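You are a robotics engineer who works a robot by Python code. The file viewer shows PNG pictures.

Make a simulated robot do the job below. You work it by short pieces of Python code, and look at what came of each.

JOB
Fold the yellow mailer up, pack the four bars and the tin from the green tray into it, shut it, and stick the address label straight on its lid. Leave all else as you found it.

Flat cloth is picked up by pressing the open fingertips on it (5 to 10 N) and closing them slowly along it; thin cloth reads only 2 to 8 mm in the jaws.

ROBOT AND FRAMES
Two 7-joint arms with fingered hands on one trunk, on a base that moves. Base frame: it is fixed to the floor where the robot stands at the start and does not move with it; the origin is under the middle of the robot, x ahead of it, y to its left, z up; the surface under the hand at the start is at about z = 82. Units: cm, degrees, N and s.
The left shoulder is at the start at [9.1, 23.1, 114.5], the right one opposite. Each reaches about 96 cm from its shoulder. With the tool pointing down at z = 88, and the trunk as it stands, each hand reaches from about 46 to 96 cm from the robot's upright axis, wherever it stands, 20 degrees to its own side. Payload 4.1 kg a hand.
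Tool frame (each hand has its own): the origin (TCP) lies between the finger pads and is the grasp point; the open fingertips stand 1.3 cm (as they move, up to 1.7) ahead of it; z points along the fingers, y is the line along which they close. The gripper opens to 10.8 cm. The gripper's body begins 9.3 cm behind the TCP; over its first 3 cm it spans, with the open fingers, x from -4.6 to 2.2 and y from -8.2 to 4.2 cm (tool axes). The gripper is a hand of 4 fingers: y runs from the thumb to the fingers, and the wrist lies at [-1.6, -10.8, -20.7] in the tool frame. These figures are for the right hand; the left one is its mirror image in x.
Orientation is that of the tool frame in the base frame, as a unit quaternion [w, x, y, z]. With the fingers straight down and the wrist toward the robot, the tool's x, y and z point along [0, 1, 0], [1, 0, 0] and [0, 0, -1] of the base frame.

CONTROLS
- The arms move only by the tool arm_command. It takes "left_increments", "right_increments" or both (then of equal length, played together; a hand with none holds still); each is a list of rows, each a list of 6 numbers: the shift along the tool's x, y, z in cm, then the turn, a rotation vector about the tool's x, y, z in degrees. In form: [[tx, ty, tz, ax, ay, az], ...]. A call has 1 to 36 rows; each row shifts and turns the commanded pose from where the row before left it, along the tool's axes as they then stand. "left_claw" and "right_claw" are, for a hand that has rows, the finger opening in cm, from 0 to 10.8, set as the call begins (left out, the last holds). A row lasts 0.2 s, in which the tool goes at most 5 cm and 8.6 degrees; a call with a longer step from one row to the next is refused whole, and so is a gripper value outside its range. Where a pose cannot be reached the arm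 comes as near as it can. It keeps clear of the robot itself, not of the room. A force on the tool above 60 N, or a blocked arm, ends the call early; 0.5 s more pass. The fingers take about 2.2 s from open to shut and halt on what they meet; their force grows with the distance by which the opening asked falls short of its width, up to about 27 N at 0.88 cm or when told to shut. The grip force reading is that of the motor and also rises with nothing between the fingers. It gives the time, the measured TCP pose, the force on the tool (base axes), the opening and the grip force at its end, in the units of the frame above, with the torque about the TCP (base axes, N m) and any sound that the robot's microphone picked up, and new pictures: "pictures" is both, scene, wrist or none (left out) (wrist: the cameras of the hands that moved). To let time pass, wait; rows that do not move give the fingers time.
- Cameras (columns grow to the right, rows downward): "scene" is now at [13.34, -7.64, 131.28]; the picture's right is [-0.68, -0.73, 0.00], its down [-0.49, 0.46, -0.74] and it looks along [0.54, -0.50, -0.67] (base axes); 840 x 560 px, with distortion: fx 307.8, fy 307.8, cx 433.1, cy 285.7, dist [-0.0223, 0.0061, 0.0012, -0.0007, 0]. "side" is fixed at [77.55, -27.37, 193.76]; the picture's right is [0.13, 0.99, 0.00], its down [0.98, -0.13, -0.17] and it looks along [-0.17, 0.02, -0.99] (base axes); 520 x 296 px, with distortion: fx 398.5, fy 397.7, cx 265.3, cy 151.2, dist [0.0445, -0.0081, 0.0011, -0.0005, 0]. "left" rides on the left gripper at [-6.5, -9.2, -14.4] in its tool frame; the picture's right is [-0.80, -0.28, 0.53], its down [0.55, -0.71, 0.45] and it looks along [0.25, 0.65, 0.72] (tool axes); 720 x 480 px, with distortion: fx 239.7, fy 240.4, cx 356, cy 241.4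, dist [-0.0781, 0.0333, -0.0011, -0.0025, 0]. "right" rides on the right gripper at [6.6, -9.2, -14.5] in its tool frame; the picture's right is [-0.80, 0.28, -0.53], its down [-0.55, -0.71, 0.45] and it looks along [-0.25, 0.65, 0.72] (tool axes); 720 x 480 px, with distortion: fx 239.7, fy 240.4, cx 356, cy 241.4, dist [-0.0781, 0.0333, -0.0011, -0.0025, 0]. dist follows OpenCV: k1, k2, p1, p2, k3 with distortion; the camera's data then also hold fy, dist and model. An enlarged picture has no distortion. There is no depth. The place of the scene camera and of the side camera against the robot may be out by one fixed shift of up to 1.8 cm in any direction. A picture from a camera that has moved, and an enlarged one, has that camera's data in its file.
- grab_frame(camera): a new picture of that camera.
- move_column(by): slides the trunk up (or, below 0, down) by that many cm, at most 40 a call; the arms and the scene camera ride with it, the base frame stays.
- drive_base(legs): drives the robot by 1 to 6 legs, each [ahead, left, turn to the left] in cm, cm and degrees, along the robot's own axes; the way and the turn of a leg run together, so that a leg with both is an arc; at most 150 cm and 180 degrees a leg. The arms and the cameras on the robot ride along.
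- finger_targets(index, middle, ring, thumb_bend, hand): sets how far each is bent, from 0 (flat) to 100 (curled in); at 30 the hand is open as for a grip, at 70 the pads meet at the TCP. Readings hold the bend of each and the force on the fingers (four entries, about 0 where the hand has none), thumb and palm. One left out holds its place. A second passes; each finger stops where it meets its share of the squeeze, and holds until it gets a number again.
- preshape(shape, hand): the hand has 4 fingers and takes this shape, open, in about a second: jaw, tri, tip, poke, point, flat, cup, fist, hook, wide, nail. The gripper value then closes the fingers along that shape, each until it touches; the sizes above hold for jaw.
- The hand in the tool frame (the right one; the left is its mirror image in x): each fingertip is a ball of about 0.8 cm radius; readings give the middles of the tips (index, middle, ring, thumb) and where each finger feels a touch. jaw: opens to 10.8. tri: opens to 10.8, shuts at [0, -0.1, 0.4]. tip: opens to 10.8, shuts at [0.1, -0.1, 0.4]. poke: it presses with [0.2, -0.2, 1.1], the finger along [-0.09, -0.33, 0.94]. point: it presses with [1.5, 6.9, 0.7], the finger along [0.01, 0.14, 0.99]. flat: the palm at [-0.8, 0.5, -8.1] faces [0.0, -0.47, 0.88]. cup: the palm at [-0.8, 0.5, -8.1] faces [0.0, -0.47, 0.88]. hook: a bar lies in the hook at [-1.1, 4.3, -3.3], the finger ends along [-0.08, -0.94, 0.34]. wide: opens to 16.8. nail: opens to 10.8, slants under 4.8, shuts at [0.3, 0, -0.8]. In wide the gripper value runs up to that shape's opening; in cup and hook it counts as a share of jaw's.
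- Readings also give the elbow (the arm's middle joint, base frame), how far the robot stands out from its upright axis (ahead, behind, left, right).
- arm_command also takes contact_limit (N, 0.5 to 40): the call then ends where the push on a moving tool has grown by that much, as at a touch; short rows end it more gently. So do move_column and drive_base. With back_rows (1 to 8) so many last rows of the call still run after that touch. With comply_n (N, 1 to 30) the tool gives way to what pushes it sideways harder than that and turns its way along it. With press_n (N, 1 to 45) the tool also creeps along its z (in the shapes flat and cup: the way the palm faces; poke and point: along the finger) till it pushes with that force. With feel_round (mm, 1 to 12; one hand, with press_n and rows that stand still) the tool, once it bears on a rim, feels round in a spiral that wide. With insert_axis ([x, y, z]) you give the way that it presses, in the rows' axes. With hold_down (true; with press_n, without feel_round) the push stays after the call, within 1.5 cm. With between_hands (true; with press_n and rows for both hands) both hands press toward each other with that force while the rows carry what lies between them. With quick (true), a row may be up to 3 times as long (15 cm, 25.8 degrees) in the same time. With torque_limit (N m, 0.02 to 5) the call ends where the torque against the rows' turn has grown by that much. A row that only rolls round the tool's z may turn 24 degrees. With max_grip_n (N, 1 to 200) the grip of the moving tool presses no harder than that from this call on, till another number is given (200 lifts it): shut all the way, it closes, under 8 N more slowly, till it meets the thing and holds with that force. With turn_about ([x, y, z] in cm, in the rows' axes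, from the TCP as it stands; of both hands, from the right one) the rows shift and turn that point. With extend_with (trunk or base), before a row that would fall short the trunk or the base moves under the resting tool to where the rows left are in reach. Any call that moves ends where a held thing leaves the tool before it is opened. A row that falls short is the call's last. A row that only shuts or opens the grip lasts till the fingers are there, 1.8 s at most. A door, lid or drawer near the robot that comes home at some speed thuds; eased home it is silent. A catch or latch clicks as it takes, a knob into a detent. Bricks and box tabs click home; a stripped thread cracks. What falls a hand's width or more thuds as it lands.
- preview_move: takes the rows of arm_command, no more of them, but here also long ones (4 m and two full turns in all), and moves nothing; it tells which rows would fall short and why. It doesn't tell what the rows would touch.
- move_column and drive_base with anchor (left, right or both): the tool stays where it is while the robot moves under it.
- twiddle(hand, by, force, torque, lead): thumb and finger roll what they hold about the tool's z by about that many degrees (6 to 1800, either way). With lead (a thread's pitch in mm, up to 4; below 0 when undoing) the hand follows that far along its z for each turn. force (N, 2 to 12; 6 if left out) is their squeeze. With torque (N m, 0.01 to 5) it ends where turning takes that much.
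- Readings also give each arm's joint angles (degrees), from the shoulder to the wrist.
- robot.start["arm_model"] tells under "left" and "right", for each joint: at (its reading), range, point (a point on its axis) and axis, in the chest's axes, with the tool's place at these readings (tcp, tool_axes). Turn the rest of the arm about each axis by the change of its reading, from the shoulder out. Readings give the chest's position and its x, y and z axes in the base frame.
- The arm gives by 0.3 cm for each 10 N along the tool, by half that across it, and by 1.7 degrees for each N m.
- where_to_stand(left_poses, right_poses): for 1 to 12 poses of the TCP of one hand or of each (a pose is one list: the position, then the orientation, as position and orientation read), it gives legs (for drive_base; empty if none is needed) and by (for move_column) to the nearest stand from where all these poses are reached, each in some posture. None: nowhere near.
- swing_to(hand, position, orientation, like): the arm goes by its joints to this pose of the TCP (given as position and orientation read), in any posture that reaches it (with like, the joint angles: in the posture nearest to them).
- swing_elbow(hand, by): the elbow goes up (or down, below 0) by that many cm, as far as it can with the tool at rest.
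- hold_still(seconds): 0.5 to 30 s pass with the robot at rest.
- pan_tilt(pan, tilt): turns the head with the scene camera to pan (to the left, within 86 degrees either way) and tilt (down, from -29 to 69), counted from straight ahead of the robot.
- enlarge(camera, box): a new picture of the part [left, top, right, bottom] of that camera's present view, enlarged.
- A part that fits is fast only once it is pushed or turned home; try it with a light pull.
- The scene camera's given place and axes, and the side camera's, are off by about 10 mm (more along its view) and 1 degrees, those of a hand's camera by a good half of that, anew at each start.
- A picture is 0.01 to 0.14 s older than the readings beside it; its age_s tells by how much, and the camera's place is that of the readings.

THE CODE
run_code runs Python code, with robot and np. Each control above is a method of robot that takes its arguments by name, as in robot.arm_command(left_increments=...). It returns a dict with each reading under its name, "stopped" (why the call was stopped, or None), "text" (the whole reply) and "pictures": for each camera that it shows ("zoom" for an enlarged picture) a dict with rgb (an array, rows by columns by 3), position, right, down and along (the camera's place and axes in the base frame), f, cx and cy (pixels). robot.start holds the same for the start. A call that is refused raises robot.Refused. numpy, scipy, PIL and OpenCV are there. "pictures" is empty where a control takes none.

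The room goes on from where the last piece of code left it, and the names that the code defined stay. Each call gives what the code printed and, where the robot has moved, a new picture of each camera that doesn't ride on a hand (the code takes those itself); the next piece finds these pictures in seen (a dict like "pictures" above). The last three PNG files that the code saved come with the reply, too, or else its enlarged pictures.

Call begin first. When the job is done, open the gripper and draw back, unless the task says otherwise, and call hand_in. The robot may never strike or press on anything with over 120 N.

Request:
begin()

```text
The code runs in /workdir/runs/start0.
time_s: 0.0
left_position: [61.03, -8.79, 111.36]
left_orientation: [-0.002, 0.707, 0.707, 0.0]
left_wrist_force: [0.5, 0.0, -0.3]
left_moment: [-0.02, 0.0, 0.0]
left_opening: 10.75
left_gripper_force: 0.0
left_shape: jaw
left_bend: [30.0, 30.0, 30.0, 30.0]
left_finger forces: [0.0, 0.1, 0.0, 0.0, 0.0, 0.0]
left_fingertips: [[-0.94, 6.06, 0.33], [0.98, 6.22, 0.44], [2.82, 6.23, -0.02], [0.69, -6.01, 0.14]]
left_joint angles: [105.8, 30.9, -64.4, 82.8, -108.5, 93.5, -107.7]
left_elbow: [45.49, 25.74, 127.45]
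right_position: [39.13, -55.05, 111.37]
right_orientation: [-0.001, 0.707, 0.707, -0.001]
right_wrist_force: [-0.1, -0.3, -0.3]
right_moment: [-0.05, 0.03, 0.01]
right_opening: 10.76
right_gripper_force: 0.1
right_shape: jaw
right_bend: [30.0, 30.0, 30.0, 30.0]
right_finger forces: [0.0, 0.1, 0.0, 0.1, 0.1, 0.1]
right_fingertips: [[0.9, 6.11, 0.37], [-1.08, 6.15, 0.37], [-2.75, 6.19, 0.02], [-0.74, -6.15, 0.19]]
right_joint angles: [-23.6, 82.5, 63.7, 126.8, 93.8, -92.9, 25.9]
right_elbow: [2.18, -61.95, 110.31]
trunk travel left (down, up): [-62.5, 31.5]
robot x, y, heading: [-0.24, -0.17, 0.1]
stands out: [69.3, 28.9, 32.3, 69.2]
chest position: [0.35, -0.27, 111.72]
chest axes: [[1.0, 0.0, -0.0031], [0.0, 1.0, 0.0023], [0.0031, -0.0023, 1.0]]
head pan, tilt: [-42.7, 42.1]
at 0 s; pictures: scene, side
```

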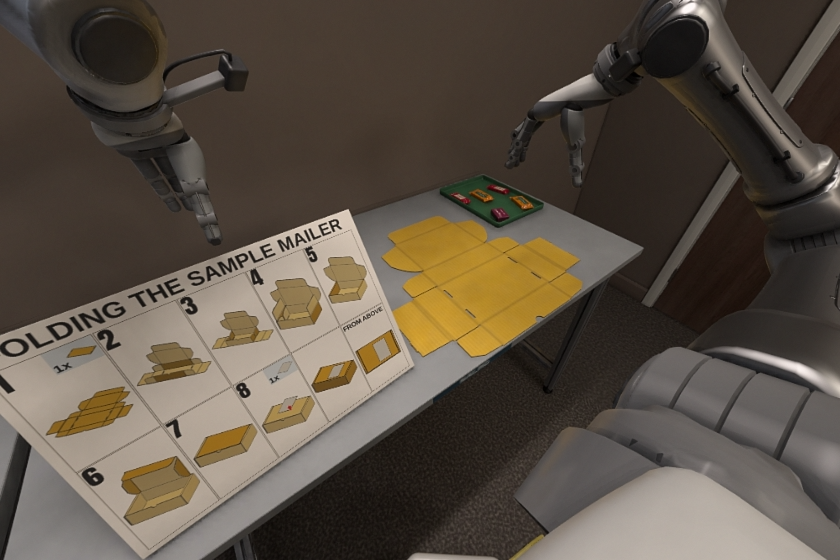

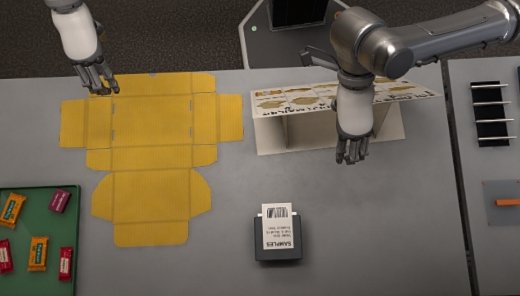

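```python
from PIL import Image
import numpy as np, json
print(robot.start.keys())
for k,v in robot.start['pictures'].items():
    print(k,{a:(b if a!='rgb' else b.shape) for a,b in v.items()})
def save(p,name):
    Image.fromarray(p['rgb'] if isinstance(p,dict) else p).save(name)
r=robot.enlarge(camera='scene',box=[0,300,250,560]); save(r['pictures']['zoom'],'a.png')
r=robot.enlarge(camera='scene',box=[200,200,430,430]); save(r['pictures']['zoom'],'b.png')
r=robot.enlarge(camera='side',box=[40,50,270,260]); save(r['pictures']['zoom'],'c.png')
print(r['text'])
print(robot.start['arm_model'])
```

```text
dict_keys(['stopped', 'text', 'time_s', 'left_position', 'left_orientation', 'left_wrist_force', 'left_moment', 'left_opening', 'left_gripper_force', 'left_shape', 'left_bend', 'left_finger forces', 'left_fingertips', 'left_joint angles', 'left_elbow', 'right_position', 'right_orientation', 'right_wrist_force', 'right_moment', 'right_opening', 'right_gripper_force', 'right_shape', 'right_bend', 'right_finger forces', 'right_fingertips', 'right_joint angles', 'right_elbow', 'trunk travel left (down, up)', 'robot x, y, heading', 'stands out', 'chest position', 'chest axes', 'head pan, tilt', 'pictures', 'arm_model'])
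scene {'position': array([ 13.34,  -7.64, 131.28]), 'right': array([-6.787e-01, -7.344e-01,  4.000e-04]), 'down': array([-0.4945,  0.4566, -0.7395]), 'along': array([ 0.543 , -0.5021, -0.6731]), 'f': 307.8, 'cx': 433.1, 'cy': 285.7, 'fy': 307.8, 'dist': array([-0.0223,  0.0061,  0.0012, -0.0007,  0.    ]), 'model': 'radial', 'age_s': 0.104, 'rgb': (560, 840, 3)}
right {'position': array([ 30.05, -48.4 , 125.8 ]), 'right': array([ 0.2838, -0.7979,  0.5318]), 'down': array([-0.7066, -0.549 , -0.4465]), 'along': array([ 0.6482, -0.2491, -0.7196]), 'f': 239.7, 'cx': 356.0, 'cy': 241.4, 'fy': 240.4, 'dist': array([-0.0781,  0.0333, -0.0011, -0.0025,  0.    ]), 'model': 'radial', 'age_s': 0.081, 'rgb': (480, 720, 3)}
left {'position': array([ 51.95, -15.37, 125.84]), 'right': array([-0.2835, -0.7973, -0.5329]), 'down': array([-0.7063,  0.5494, -0.4464]), 'along': array([ 0.6487,  0.2498, -0.7189]), 'f': 239.7, 'cx': 356.0, 'cy': 241.4, 'fy': 240.4, 'dist': array([-0.0781,  0.0333, -0.0011, -0.0025,  0.    ]), 'model': 'radial', 'age_s': 0.076, 'rgb': (480, 720, 3)}
side {'position': array([ 77.55, -27.37, 193.76]), 'right': array([0.1342, 0.991 , 0.    ]), 'down': array([ 0.9768, -0.1323, -0.1687]), 'along': array([-0.1671,  0.0226, -0.9857]), 'f': 398.5, 'cx': 265.3, 'cy': 151.2, 'fy': 397.7, 'dist': array([ 0.0445, -0.0081,  0.0011, -0.0005,  0.    ]), 'model': 'radial', 'age_s': 0.1, 'rgb': (296, 520, 3)}
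1.41 times; it has an f, cx and cy of its own
{'left': {'at': [105.77, 30.89, -64.38, 82.77, -108.53, 93.51, -107.68], 'range': [[-66.0, 170.0], [-23.0, 147.0], [-147.0, 147.0], [2.0, 144.0], [-164.0, 164.0], [-115.0, 115.0], [-172.0, 172.0]], 'point': [[6.66, 16.83, 0.01], [8.74, 23.38, 2.64], [19.47, 25.09, 6.38], [44.78, 26.0, 15.7], [49.82, 16.82, 19.13], [49.47, -6.5, 20.67], [52.8, -6.52, 16.3]], 'axis': [[0.0009, -0.956, -0.2933], [-0.2746, -0.2822, 0.9192], [-0.934, -0.1491, -0.3248], [0.3465, -0.1553, -0.9251], [-0.2043, 0.9501, -0.236], [0.7579, 0.306, 0.5761], [-0.6059, 0.0029, 0.7956]], 'slides': [False, False, False, False, False, False, False], 'tcp': [60.4, -8.2, 0.04], 'tool_axes': [[-0.0002, 1.0, -0.0038], [1.0, 0.0003, 0.0051], [0.0051, -0.0038, -1.0]]}, 'right': {'at': [-23.58, 82.54, 63.74, 126.8, 93.81, -92.93, 25.87], 'range': [[-66.0, 170.0], [-23.0, 147.0], [-147.0, 147.0], [2.0, 144.0], [-164.0, 164.0], [-115.0, 115.0], [-172.0, 172.0]], 'point': [[6.66, -16.3, 0.09], [5.79, -23.61, 0.28], [3.87, -34.88, -0.81], [1.71, -61.78, -1.28], [9.89, -59.99, 5.89], [27.51, -56.01, 20.73], [30.84, -56.03, 16.36]], 'axis': [[-0.0009, -0.9546, 0.2977], [-0.9177, 0.1191, 0.379], [-0.1665, -0.9815, -0.0948], [-0.6634, 0.0404, 0.7472], [0.6839, 0.4379, 0.5835], [0.347, -0.8988, 0.2678], [0.6059, -0.0031, -0.7955]], 'slides': [False, False, False, False, False, False, False], 'tcp': [38.44, -54.47, 0.09], 'tool_axes': [[0.0001, 1.0, -0.0038], [1.0, -0.0001, 0.0051], [0.0051, -0.0038, -1.0]]}}
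at 0 s; pictures: a.png, b.png, c.png
```

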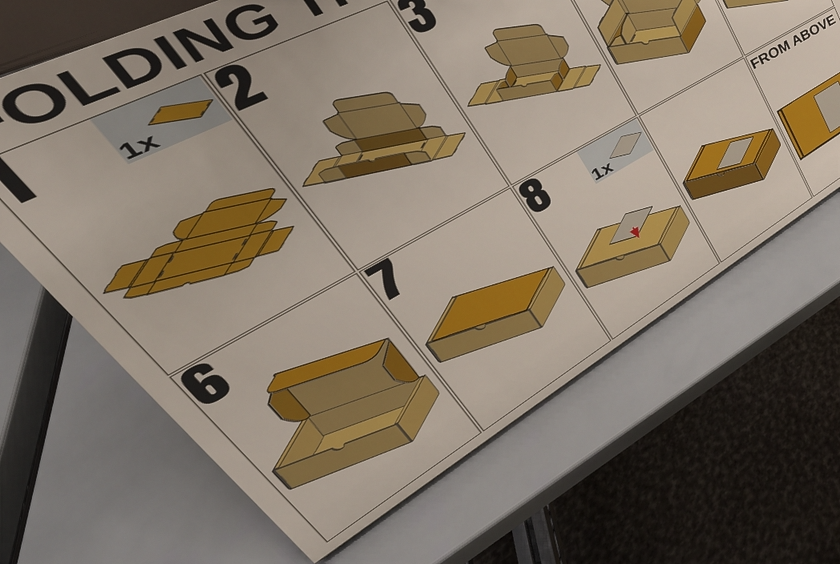

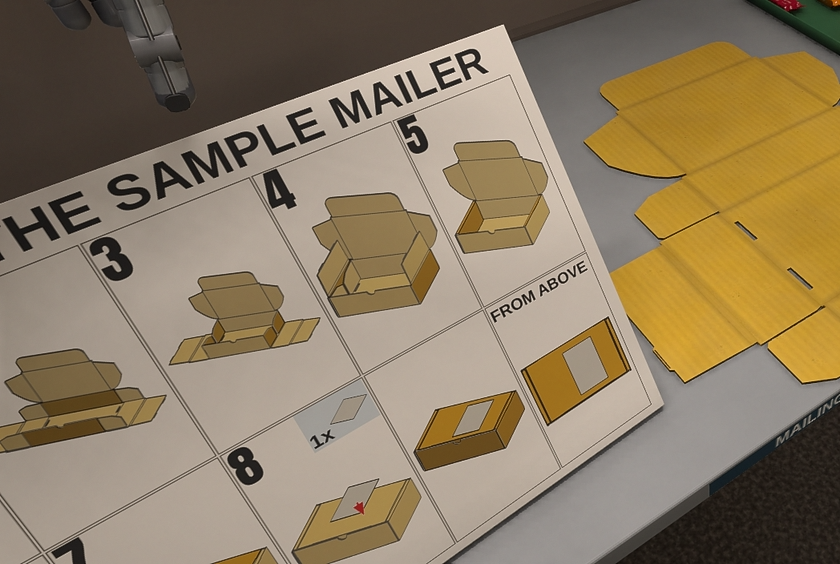

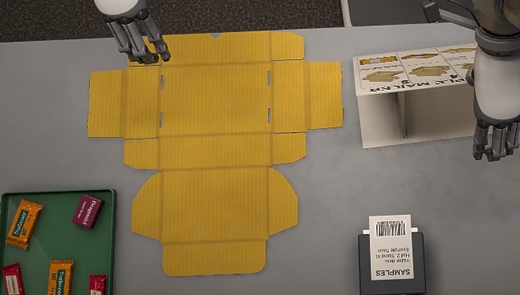

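```python
def zoom(cam,box,name=None):
    r=robot.enlarge(camera=cam,box=box); p=r['pictures']['zoom']
    if name: save(p,name)
    return p
p=zoom('scene',[120,285,280,392],'a.png')
p=zoom('scene',[250,245,400,345],'b.png')
p=zoom('scene',[110,415,270,535],'c.png')
```

```text
at 0 s; pictures: a.png, b.png, c.png
```

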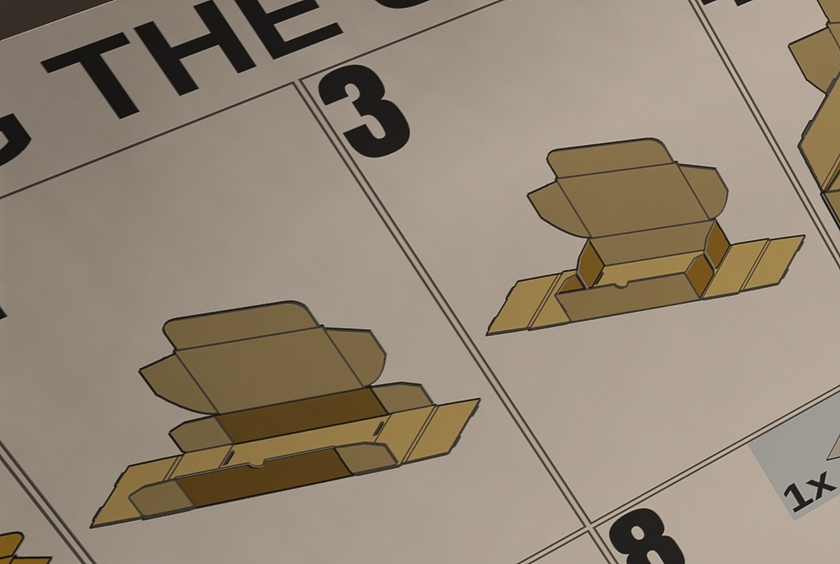

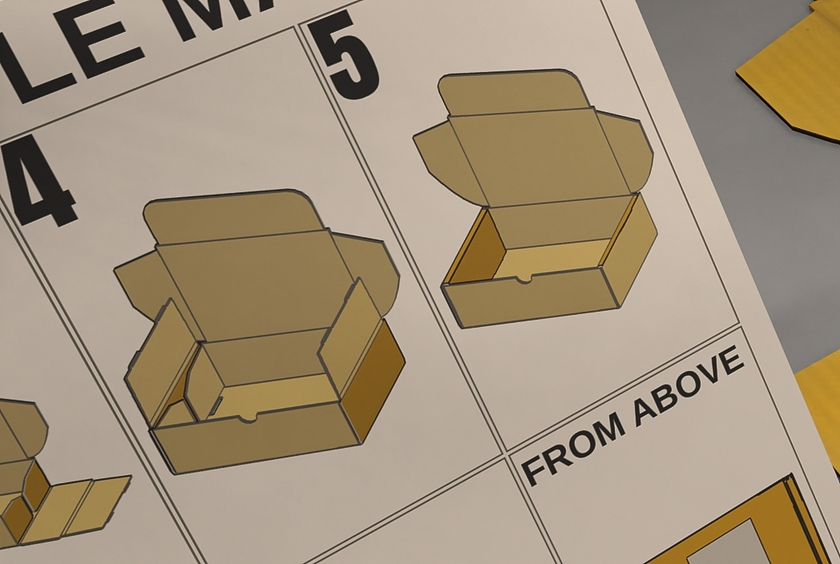

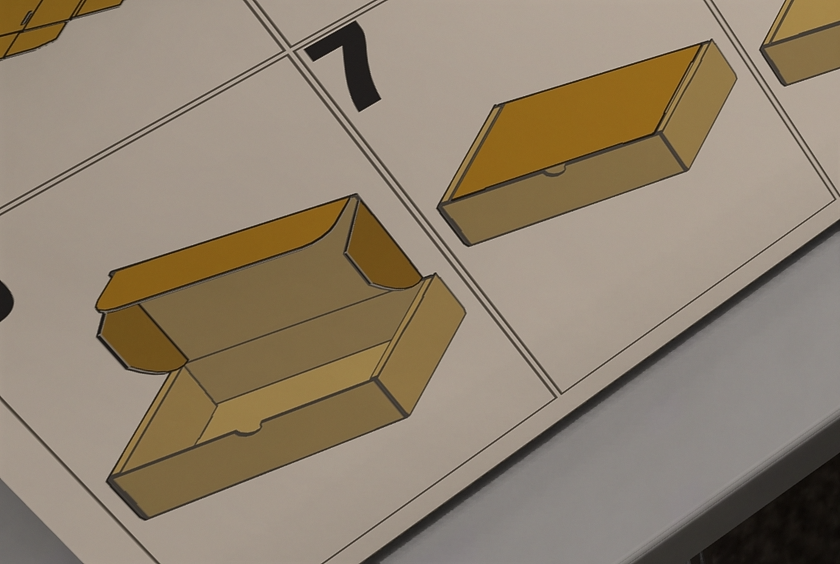

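```python
p=zoom('scene',[250,325,410,440],'a.png')
p=zoom('scene',[370,200,610,365],'b.png')
p=zoom('scene',[430,165,560,240],'c.png')
```

```text
at 0 s; pictures: a.png, b.png, c.png
```

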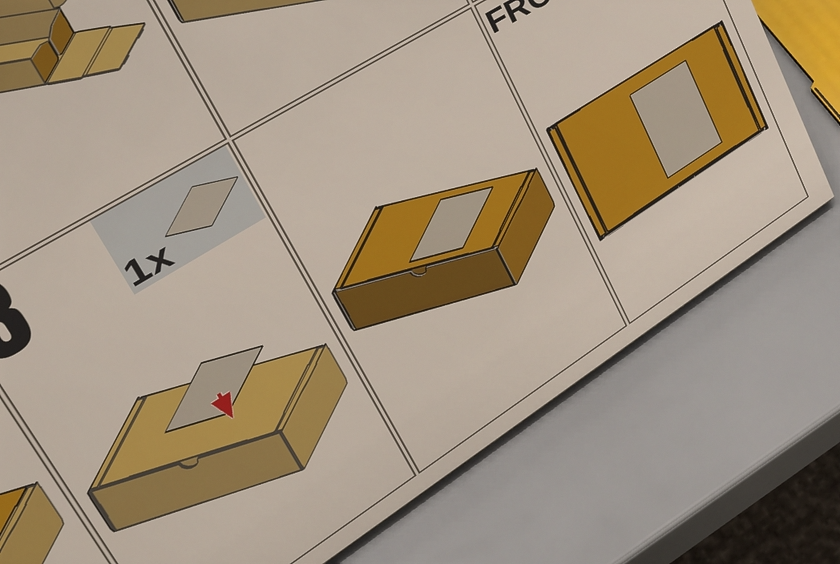

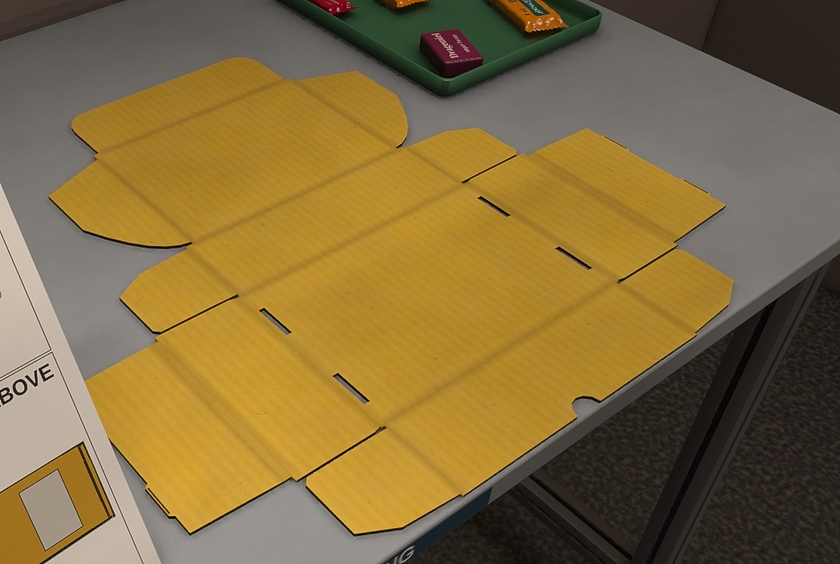

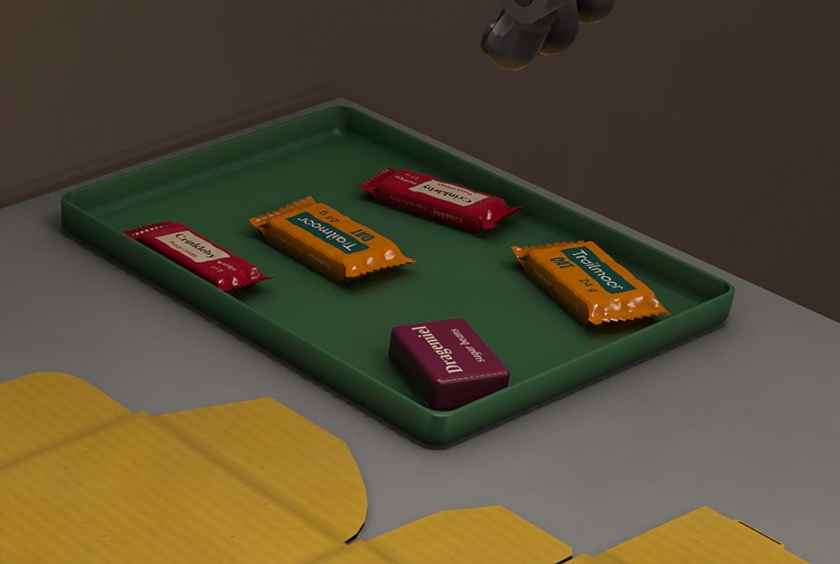

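```python
import cv2
from scipy.spatial.transform import Rotation as Rot
def camK(p):
    return np.array([[p['f'],0,p['cx']],[0,p.get('fy',p['f']),p['cy']],[0,0,1.]]), np.array(p.get('dist',np.zeros(5)),float)
def camR(p):
    R=np.array([p['right'],p['down'],p['along']],float)
    U,S,Vt=np.linalg.svd(R); return U@Vt
def proj(p,P):
    P=np.atleast_2d(np.array(P,float)); K,d=camK(p); R=camR(p)
    Q=(P-p['position'])@R.T
    x=Q[:,0]/Q[:,2]; y=Q[:,1]/Q[:,2]; r2=x*x+y*y
    k1,k2,p1,p2,k3=d
    s=1+k1*r2+k2*r2*r2+k3*r2**3
    xd=x*s+2*p1*x*y+p2*(r2+2*x*x); yd=y*s+p1*(r2+2*y*y)+2*p2*x*y
    uv=np.stack([K[0,0]*xd+K[0,2],K[1,1]*yd+K[1,2]],1)
    uv[Q[:,2]<=0]=-1e4
    return uv
def ray(p,uv):
    K,d=camK(p); R=camR(p)
    n=cv2.undistortPointsIter(np.array(uv,float).reshape(-1,1,2),K,d,None,None,(cv2.TERM_CRITERIA_COUNT|cv2.TERM_CRITERIA_EPS,50,1e-9)).reshape(-1,2)
    v=np.c_[n,np.ones(len(n))]@R
    return v/np.linalg.norm(v,axis=1,keepdims=True)
def onz(p,uv,z):
    v=ray(p,uv); t=(z-p['position'][2])/v[:,2]
    return p['position']+v*t[:,None]
def tri(obs):
    A=np.zeros((3,3)); b=np.zeros(3)
    for p,uv in obs:
        v=ray(p,uv)[0]; M=np.eye(3)-np.outer(v,v); A+=M; b+=M@p['position']
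    X=np.linalg.solve(A,b)
    res=[np.linalg.norm(np.cross(X-p['position'],ray(p,uv)[0])) for p,uv in obs]
    return X,res
def ortho(p,xr,yr,z,s=10,grid=5,name=None):
    # image: up = +x, left = +y
    xs=np.arange(xr[1],xr[0],-1/s); ys=np.arange(yr[1],yr[0],-1/s)
    X,Y=np.meshgrid(xs,ys,indexing='ij')
    uv=proj(p,np.c_[X.ravel(),Y.ravel(),np.full(X.size,z)]).astype(np.float32)
    im=cv2.remap(p['rgb'],uv[:,0].reshape(X.shape),uv[:,1].reshape(X.shape),cv2.INTER_CUBIC)
    im=np.ascontiguousarray(im)
    if grid:
        ov=im.copy()
        for x in np.arange(np.ceil(xr[0]/grid)*grid,xr[1],grid):
            r=int(round((xr[1]-x)*s)); cv2.line(ov,(0,r),(im.shape[1],r),(0,255,255),1); cv2.putText(im,'%g'%x,(2,r-2),0,0.4,(255,255,255),1);cv2.putText(ov,'%g'%x,(2,r-2),0,0.4,(255,255,255),1)
        for y in np.arange(np.ceil(yr[0]/grid)*grid,yr[1],grid):
            c=int(round((yr[1]-y)*s)); cv2.line(ov,(c,0),(c,im.shape[0]),(0,255,255),1); cv2.putText(im,'%g'%y,(c+2,12),0,0.4,(255,255,255),1);cv2.putText(ov,'%g'%y,(c+2,12),0,0.4,(255,255,255),1)
        im=cv2.addWeighted(im,0.72,ov,0.28,0)
    if name: save(im,name)
    return im
S=robot.start['pictures']
ortho(S['side'],(15,105),(-110,40),82,s=7,grid=10,name='a.png')
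ortho(S['scene'],(15,105),(-110,40),82,s=7,grid=10,name='b.png')
save(np.hstack([S['left']['rgb'],S['right']['rgb']]),'c.png')
```

```text
at 0 s; pictures: a.png, b.png, c.png
```

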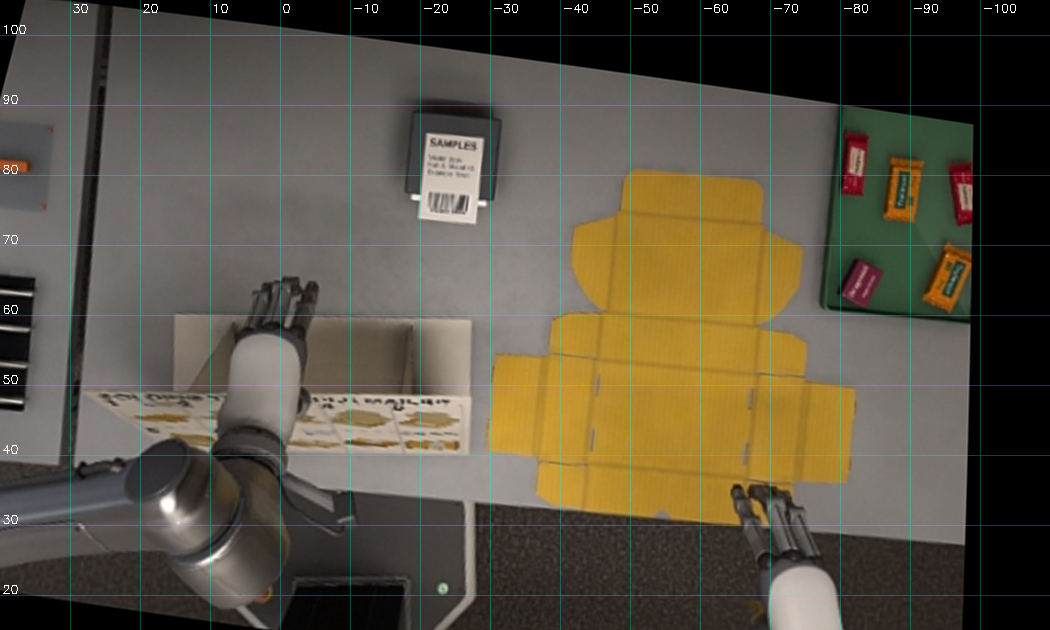

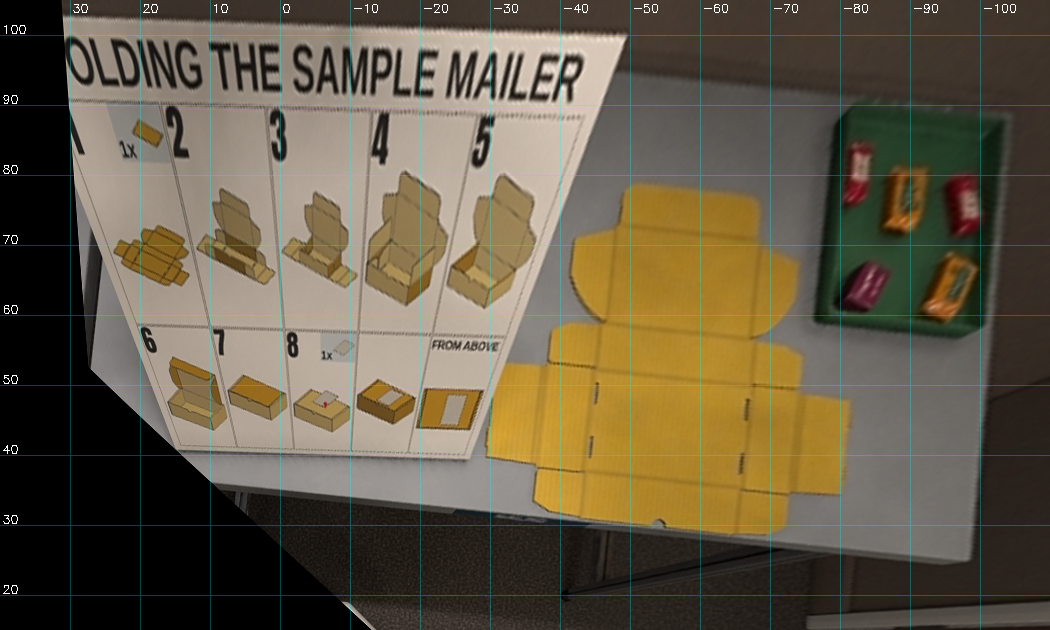

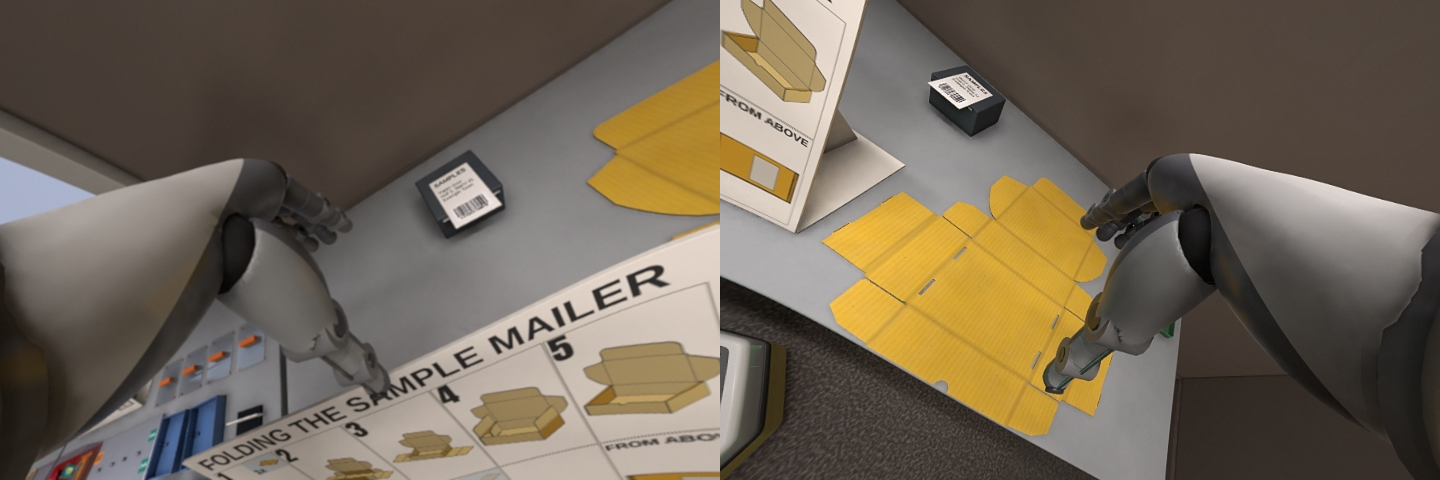

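```python
r=robot.pan_tilt(pan=-86,tilt=50); save(r['pictures']['scene'],'a.png'); P1=r['pictures']['scene']
r=robot.pan_tilt(pan=0,tilt=45); save(r['pictures']['scene'],'b.png'); P2=r['pictures']['scene']
r=robot.pan_tilt(pan=-86,tilt=10); save(r['pictures']['scene'],'c.png'); P3=r['pictures']['scene']
print(r['text'])
```

```text
time_s: 5.5
left_position: [61.01, -8.77, 111.36]
left_orientation: [-0.002, 0.707, 0.707, 0.0]
left_wrist_force: [-0.2, -0.5, 0.0]
left_moment: [0.01, 0.01, -0.04]
left_opening: 10.75
left_gripper_force: 0.1
left_shape: jaw
left_bend: [30.0, 30.0, 30.0, 30.0]
left_finger forces: [0.1, 0.0, 0.1, 0.0, 0.0, 0.0]
left_fingertips: [[-0.94, 6.06, 0.33], [0.98, 6.22, 0.44], [2.82, 6.23, -0.02], [0.69, -6.01, 0.14]]
left_joint angles: [105.8, 30.9, -64.4, 82.7, -108.5, 93.6, -107.7]
left_elbow: [45.49, 25.74, 127.45]
right_position: [39.11, -55.03, 111.35]
right_orientation: [-0.002, 0.707, 0.707, 0.0]
right_wrist_force: [0.4, -0.5, -0.4]
right_moment: [-0.03, -0.01, 0.0]
right_opening: 10.76
right_gripper_force: 0.1
right_shape: jaw
right_bend: [30.0, 30.0, 30.0, 30.0]
right_finger forces: [0.1, 0.0, 0.0, 0.0, 0.0, 0.1]
right_fingertips: [[0.9, 6.11, 0.37], [-1.08, 6.15, 0.37], [-2.75, 6.19, 0.02], [-0.74, -6.15, 0.19]]
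right_joint angles: [-23.6, 82.5, 63.7, 126.8, 93.9, -93.0, 25.9]
right_elbow: [2.04, -62.29, 110.49]
trunk travel left (down, up): [-62.5, 31.5]
robot x, y, heading: [-0.24, -0.17, 0.1]
stands out: [69.2, 28.9, 32.3, 69.2]
chest position: [0.35, -0.27, 111.72]
chest axes: [[1.0, 0.0, -0.003], [0.0, 1.0, 0.0024], [0.003, -0.0024, 1.0]]
head pan, tilt: [-85.8, 10.0]
at 6 s; pictures: scene, side, a.png, b.png, c.png
```

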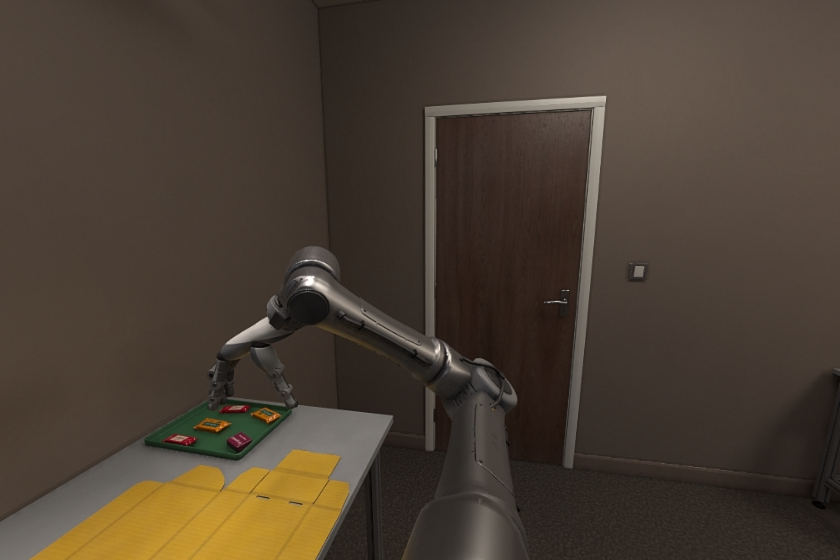

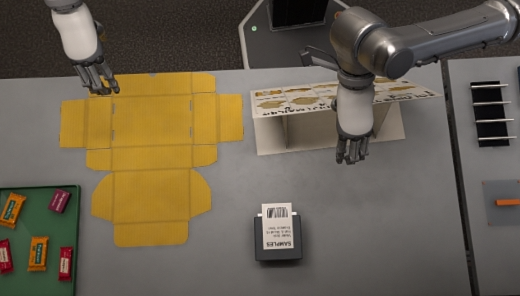

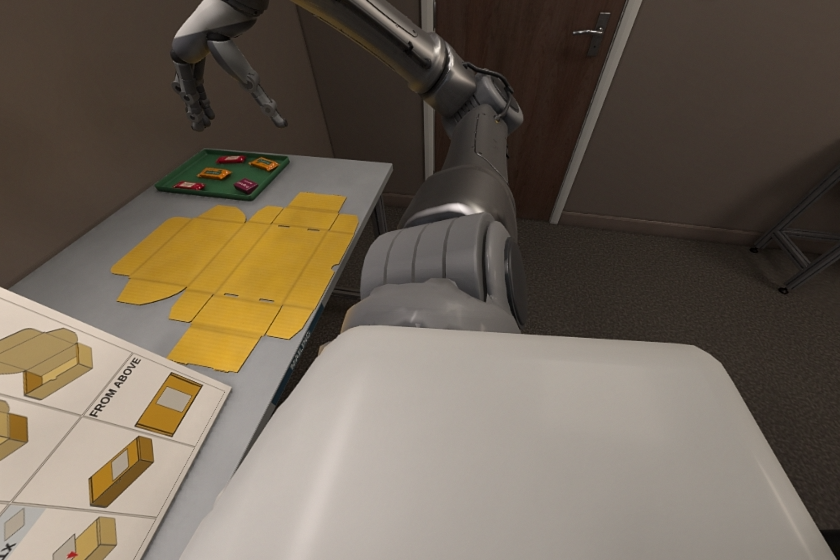

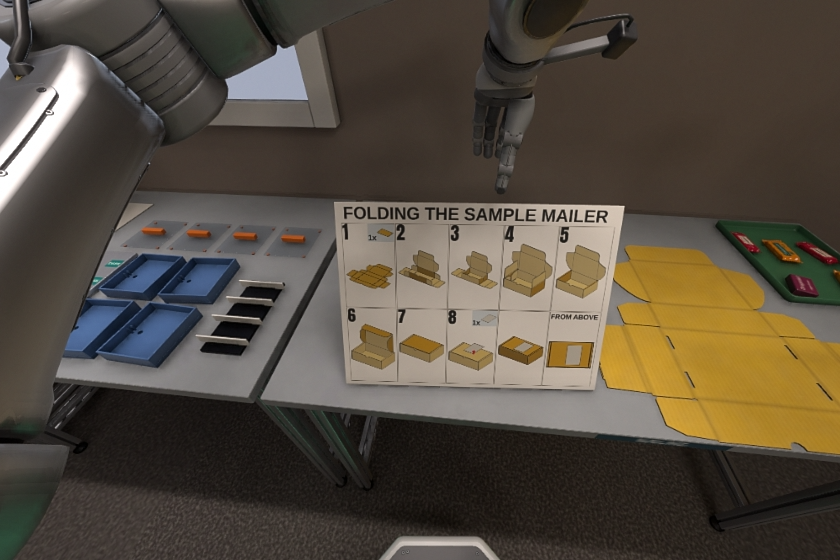

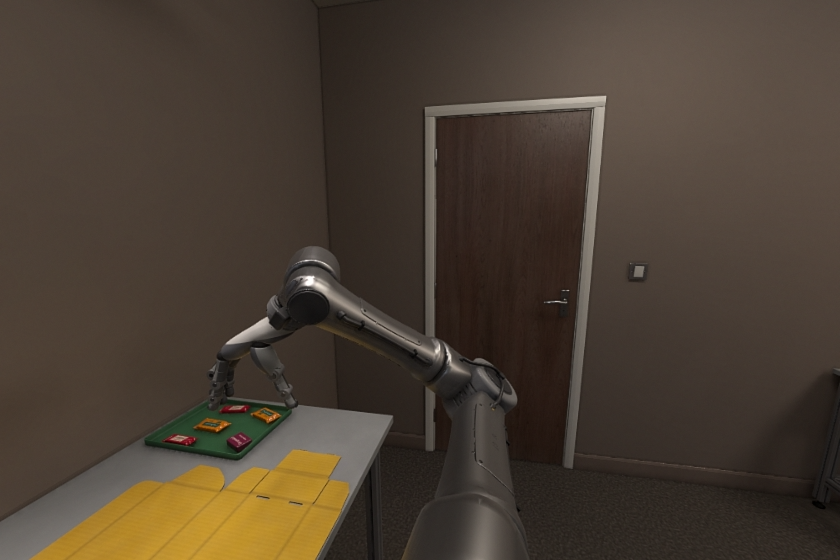

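```python
print(onz(P1,[[550,225],[405,205],[760,252]],0))
r=robot.pan_tilt(pan=-12,tilt=42); P4=r['pictures']['scene']
uv=proj(P4,[[40,15,82],[40,-27,82]]);print(uv)
print(tri([(P2,[624,206]),(S['scene'],[348,210])]))
print(tri([(P2,[595,388]),(S['scene'],[414,366])]))
print(tri([(P2,[345,385]),(S['scene'],[143,556])]))
p=zoom('scene',[270,215,430,325],'a.png')
p=zoom('scene',[410,215,570,325],'b.png')
p=zoom('scene',[270,315,570,430],'c.png')
```

```text
[[ -60.38643082 -176.05094037    0.        ]
 [  38.1581679  -190.63429077    0.        ]
 [-187.64289433 -160.38366793    0.        ]]
[[291.67669042 434.93874213]
 [540.20208317 383.99507023]]
(array([ 54.04458286, -27.22988485, 108.06187884]), [np.float64(0.16283782459338272), np.float64(0.16283782459338508)])
(array([ 38.28542537, -25.92868644,  84.64855893]), [np.float64(0.3550826308141771), np.float64(0.35508263081418145)])
(array([40.21561652, 14.26901927, 83.32437082]), [np.float64(0.1781531547900613), np.float64(0.17815315479007574)])
at 7 s; pictures: scene, side, a.png, b.png, c.png
```

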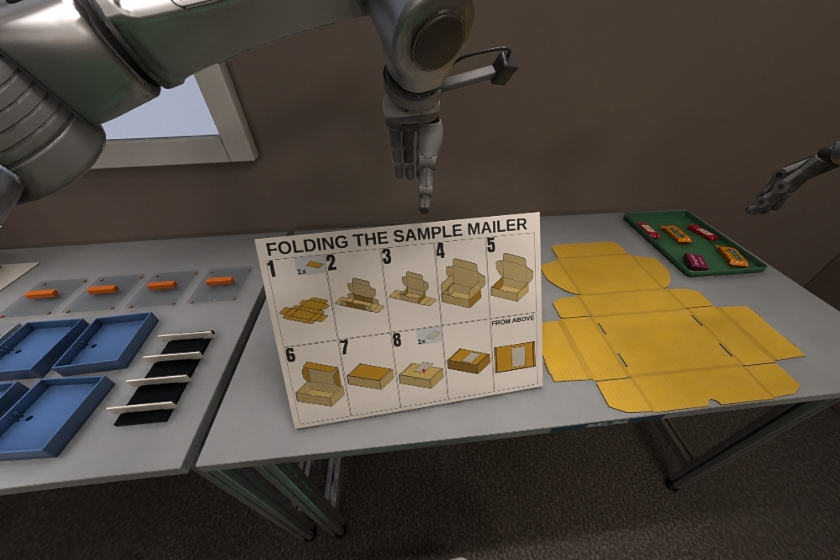

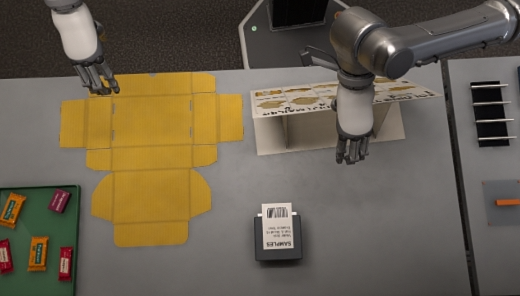

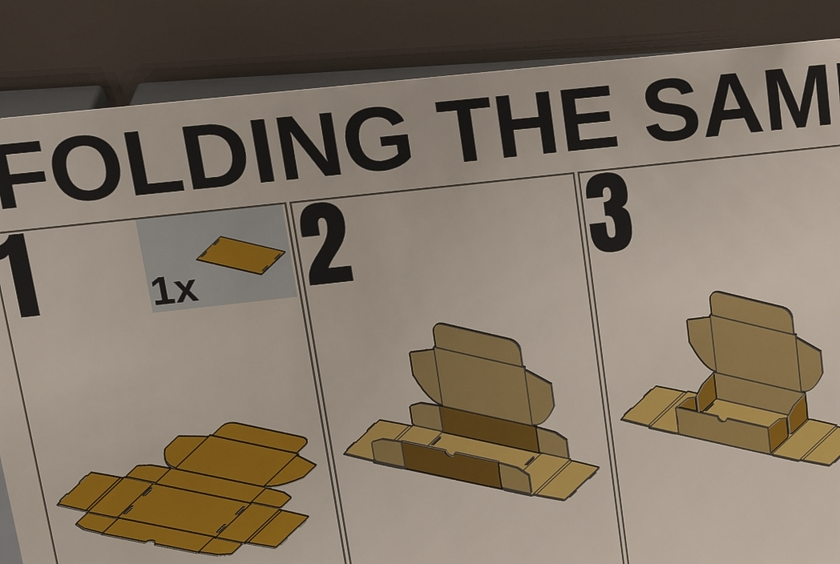

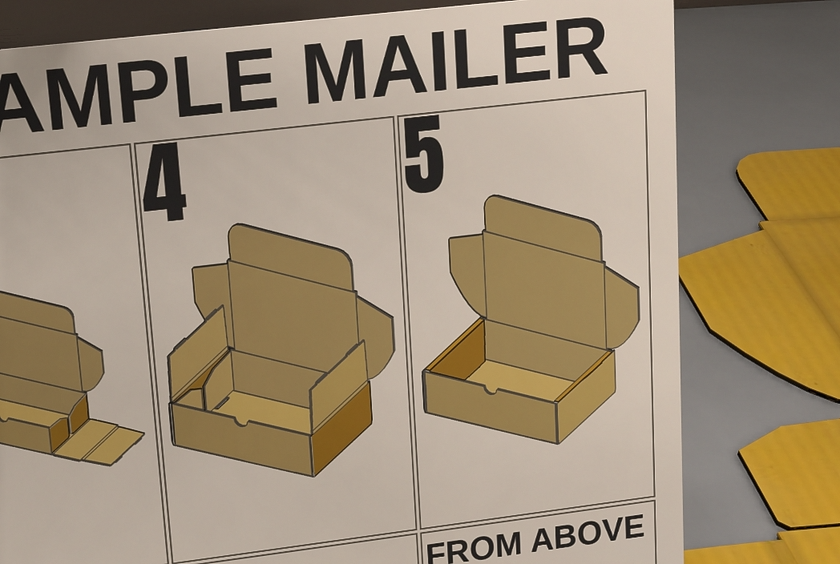

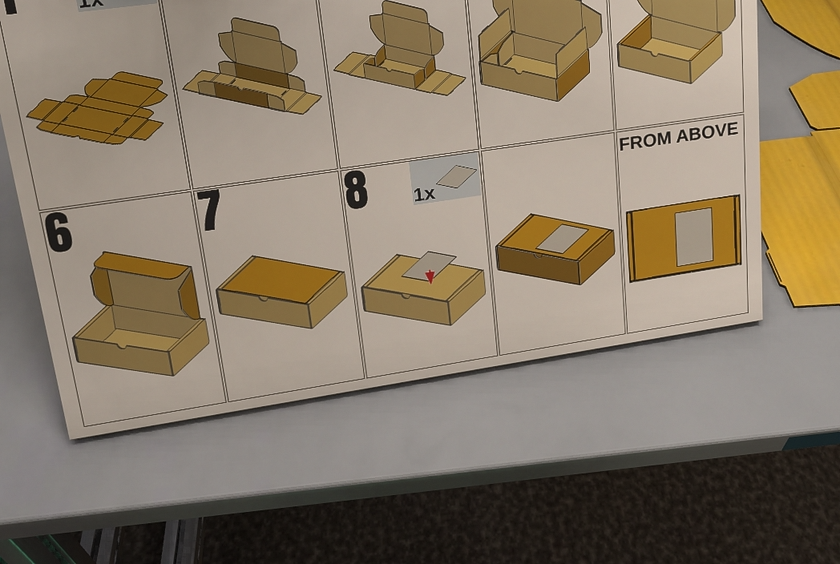

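```python
p=zoom('scene',[480,325,555,385],'a.png'); PL=p
r=robot.move_column(by=12); print(r['stopped'])
r=robot.drive_base(legs=[[-12,0,0],[0,-50,0],[0,0,-5.4]]); print(r['text'])
r=robot.pan_tilt(pan=0,tilt=50); 
```

```text
None
time_s: 14.3
left_position: [47.95, -64.62, 123.33]
left_orientation: [-0.001, 0.741, 0.671, -0.001]
left_wrist_force: [0.9, -0.1, -0.7]
left_moment: [-0.03, 0.01, 0.01]
left_opening: 10.75
left_gripper_force: 0.1
left_shape: jaw
left_bend: [30.0, 30.0, 30.0, 30.0]
left_finger forces: [0.0, 0.1, 0.1, 0.0, 0.0, 0.0]
left_fingertips: [[-0.94, 6.06, 0.33], [0.98, 6.22, 0.44], [2.82, 6.23, -0.02], [0.69, -6.01, 0.14]]
left_joint angles: [105.8, 31.0, -64.4, 82.7, -108.4, 93.6, -107.8]
left_elbow: [35.28, -29.01, 139.48]
right_position: [21.58, -108.46, 123.46]
right_orientation: [-0.002, 0.741, 0.671, -0.001]
right_wrist_force: [0.0, -0.2, 0.5]
right_moment: [-0.02, 0.03, 0.0]
right_opening: 10.76
right_gripper_force: 0.0
right_shape: jaw
right_bend: [30.0, 30.0, 30.0, 30.0]
right_finger forces: [0.0, 0.1, 0.0, 0.0, 0.0, 0.0]
right_fingertips: [[0.9, 6.11, 0.37], [-1.08, 6.15, 0.37], [-2.75, 6.19, 0.02], [-0.74, -6.15, 0.19]]
right_joint angles: [-23.6, 82.7, 63.8, 126.8, 94.0, -93.0, 26.0]
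right_elbow: [-16.25, -112.22, 122.52]
trunk travel left (down, up): [-74.4, 19.6]
robot x, y, heading: [-12.12, -49.71, -6.1]
stands out: [69.4, 28.9, 32.6, 69.1]
chest position: [-11.7, -50.24, 123.66]
chest axes: [[0.9951, -0.0988, -0.0038], [0.0988, 0.9951, 0.0006], [0.0037, -0.001, 1.0]]
head pan, tilt: [-12.0, 41.9]
at 15 s; pictures: scene, side, a.png
```

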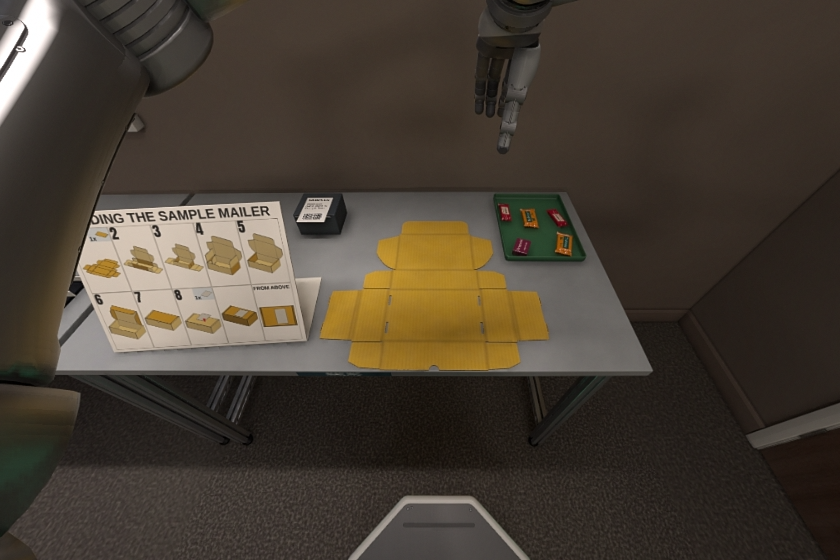

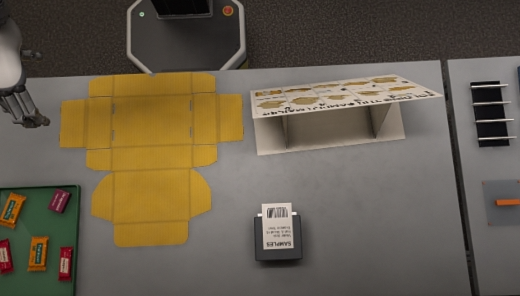

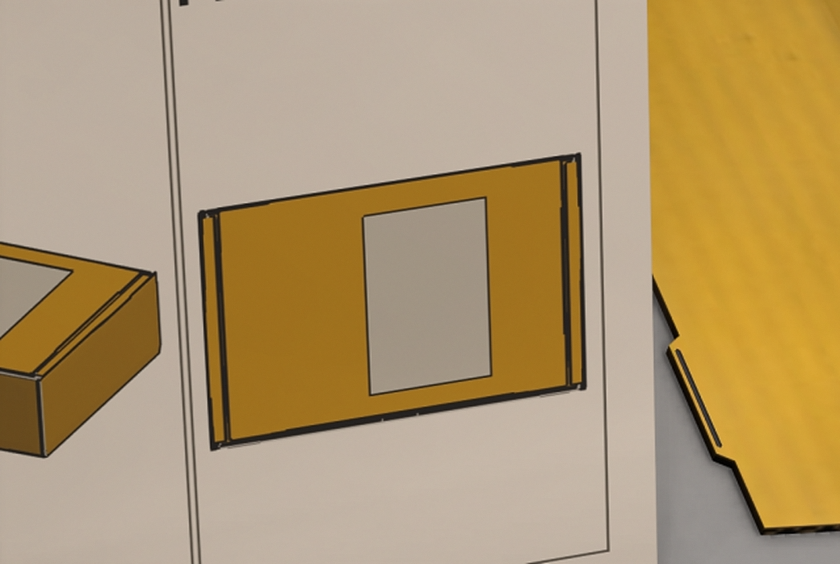

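```python
H=cv2.getPerspectiveTransform(np.float32([[199,211],[581,153],[585,389],[212,449]]),np.float32([[-.5,.5],[.5,.5],[.5,-.5],[-.5,-.5]]))
print(cv2.perspectiveTransform(np.float32([[[362,216],[486,197],[491,376],[370,395]]]),H))
Z1=zoom('scene',[305,210,565,385])
ortho(Z1,(25,85),(-85,-25),82.3,s=16,grid=5,name='a.png')
Z2=zoom('side',[40,60,260,255])
ortho(Z2,(25,85),(-85,-25),82.3,s=16,grid=5,name='b.png')
p=zoom('scene',[280,180,370,245],'c.png')
```

```text
[[[-0.07981539  0.37784013]
  [ 0.24654953  0.37797773]
  [ 0.24730708 -0.37913153]
  [-0.07692748 -0.37770444]]]
at 15 s; pictures: a.png, b.png, c.png
```

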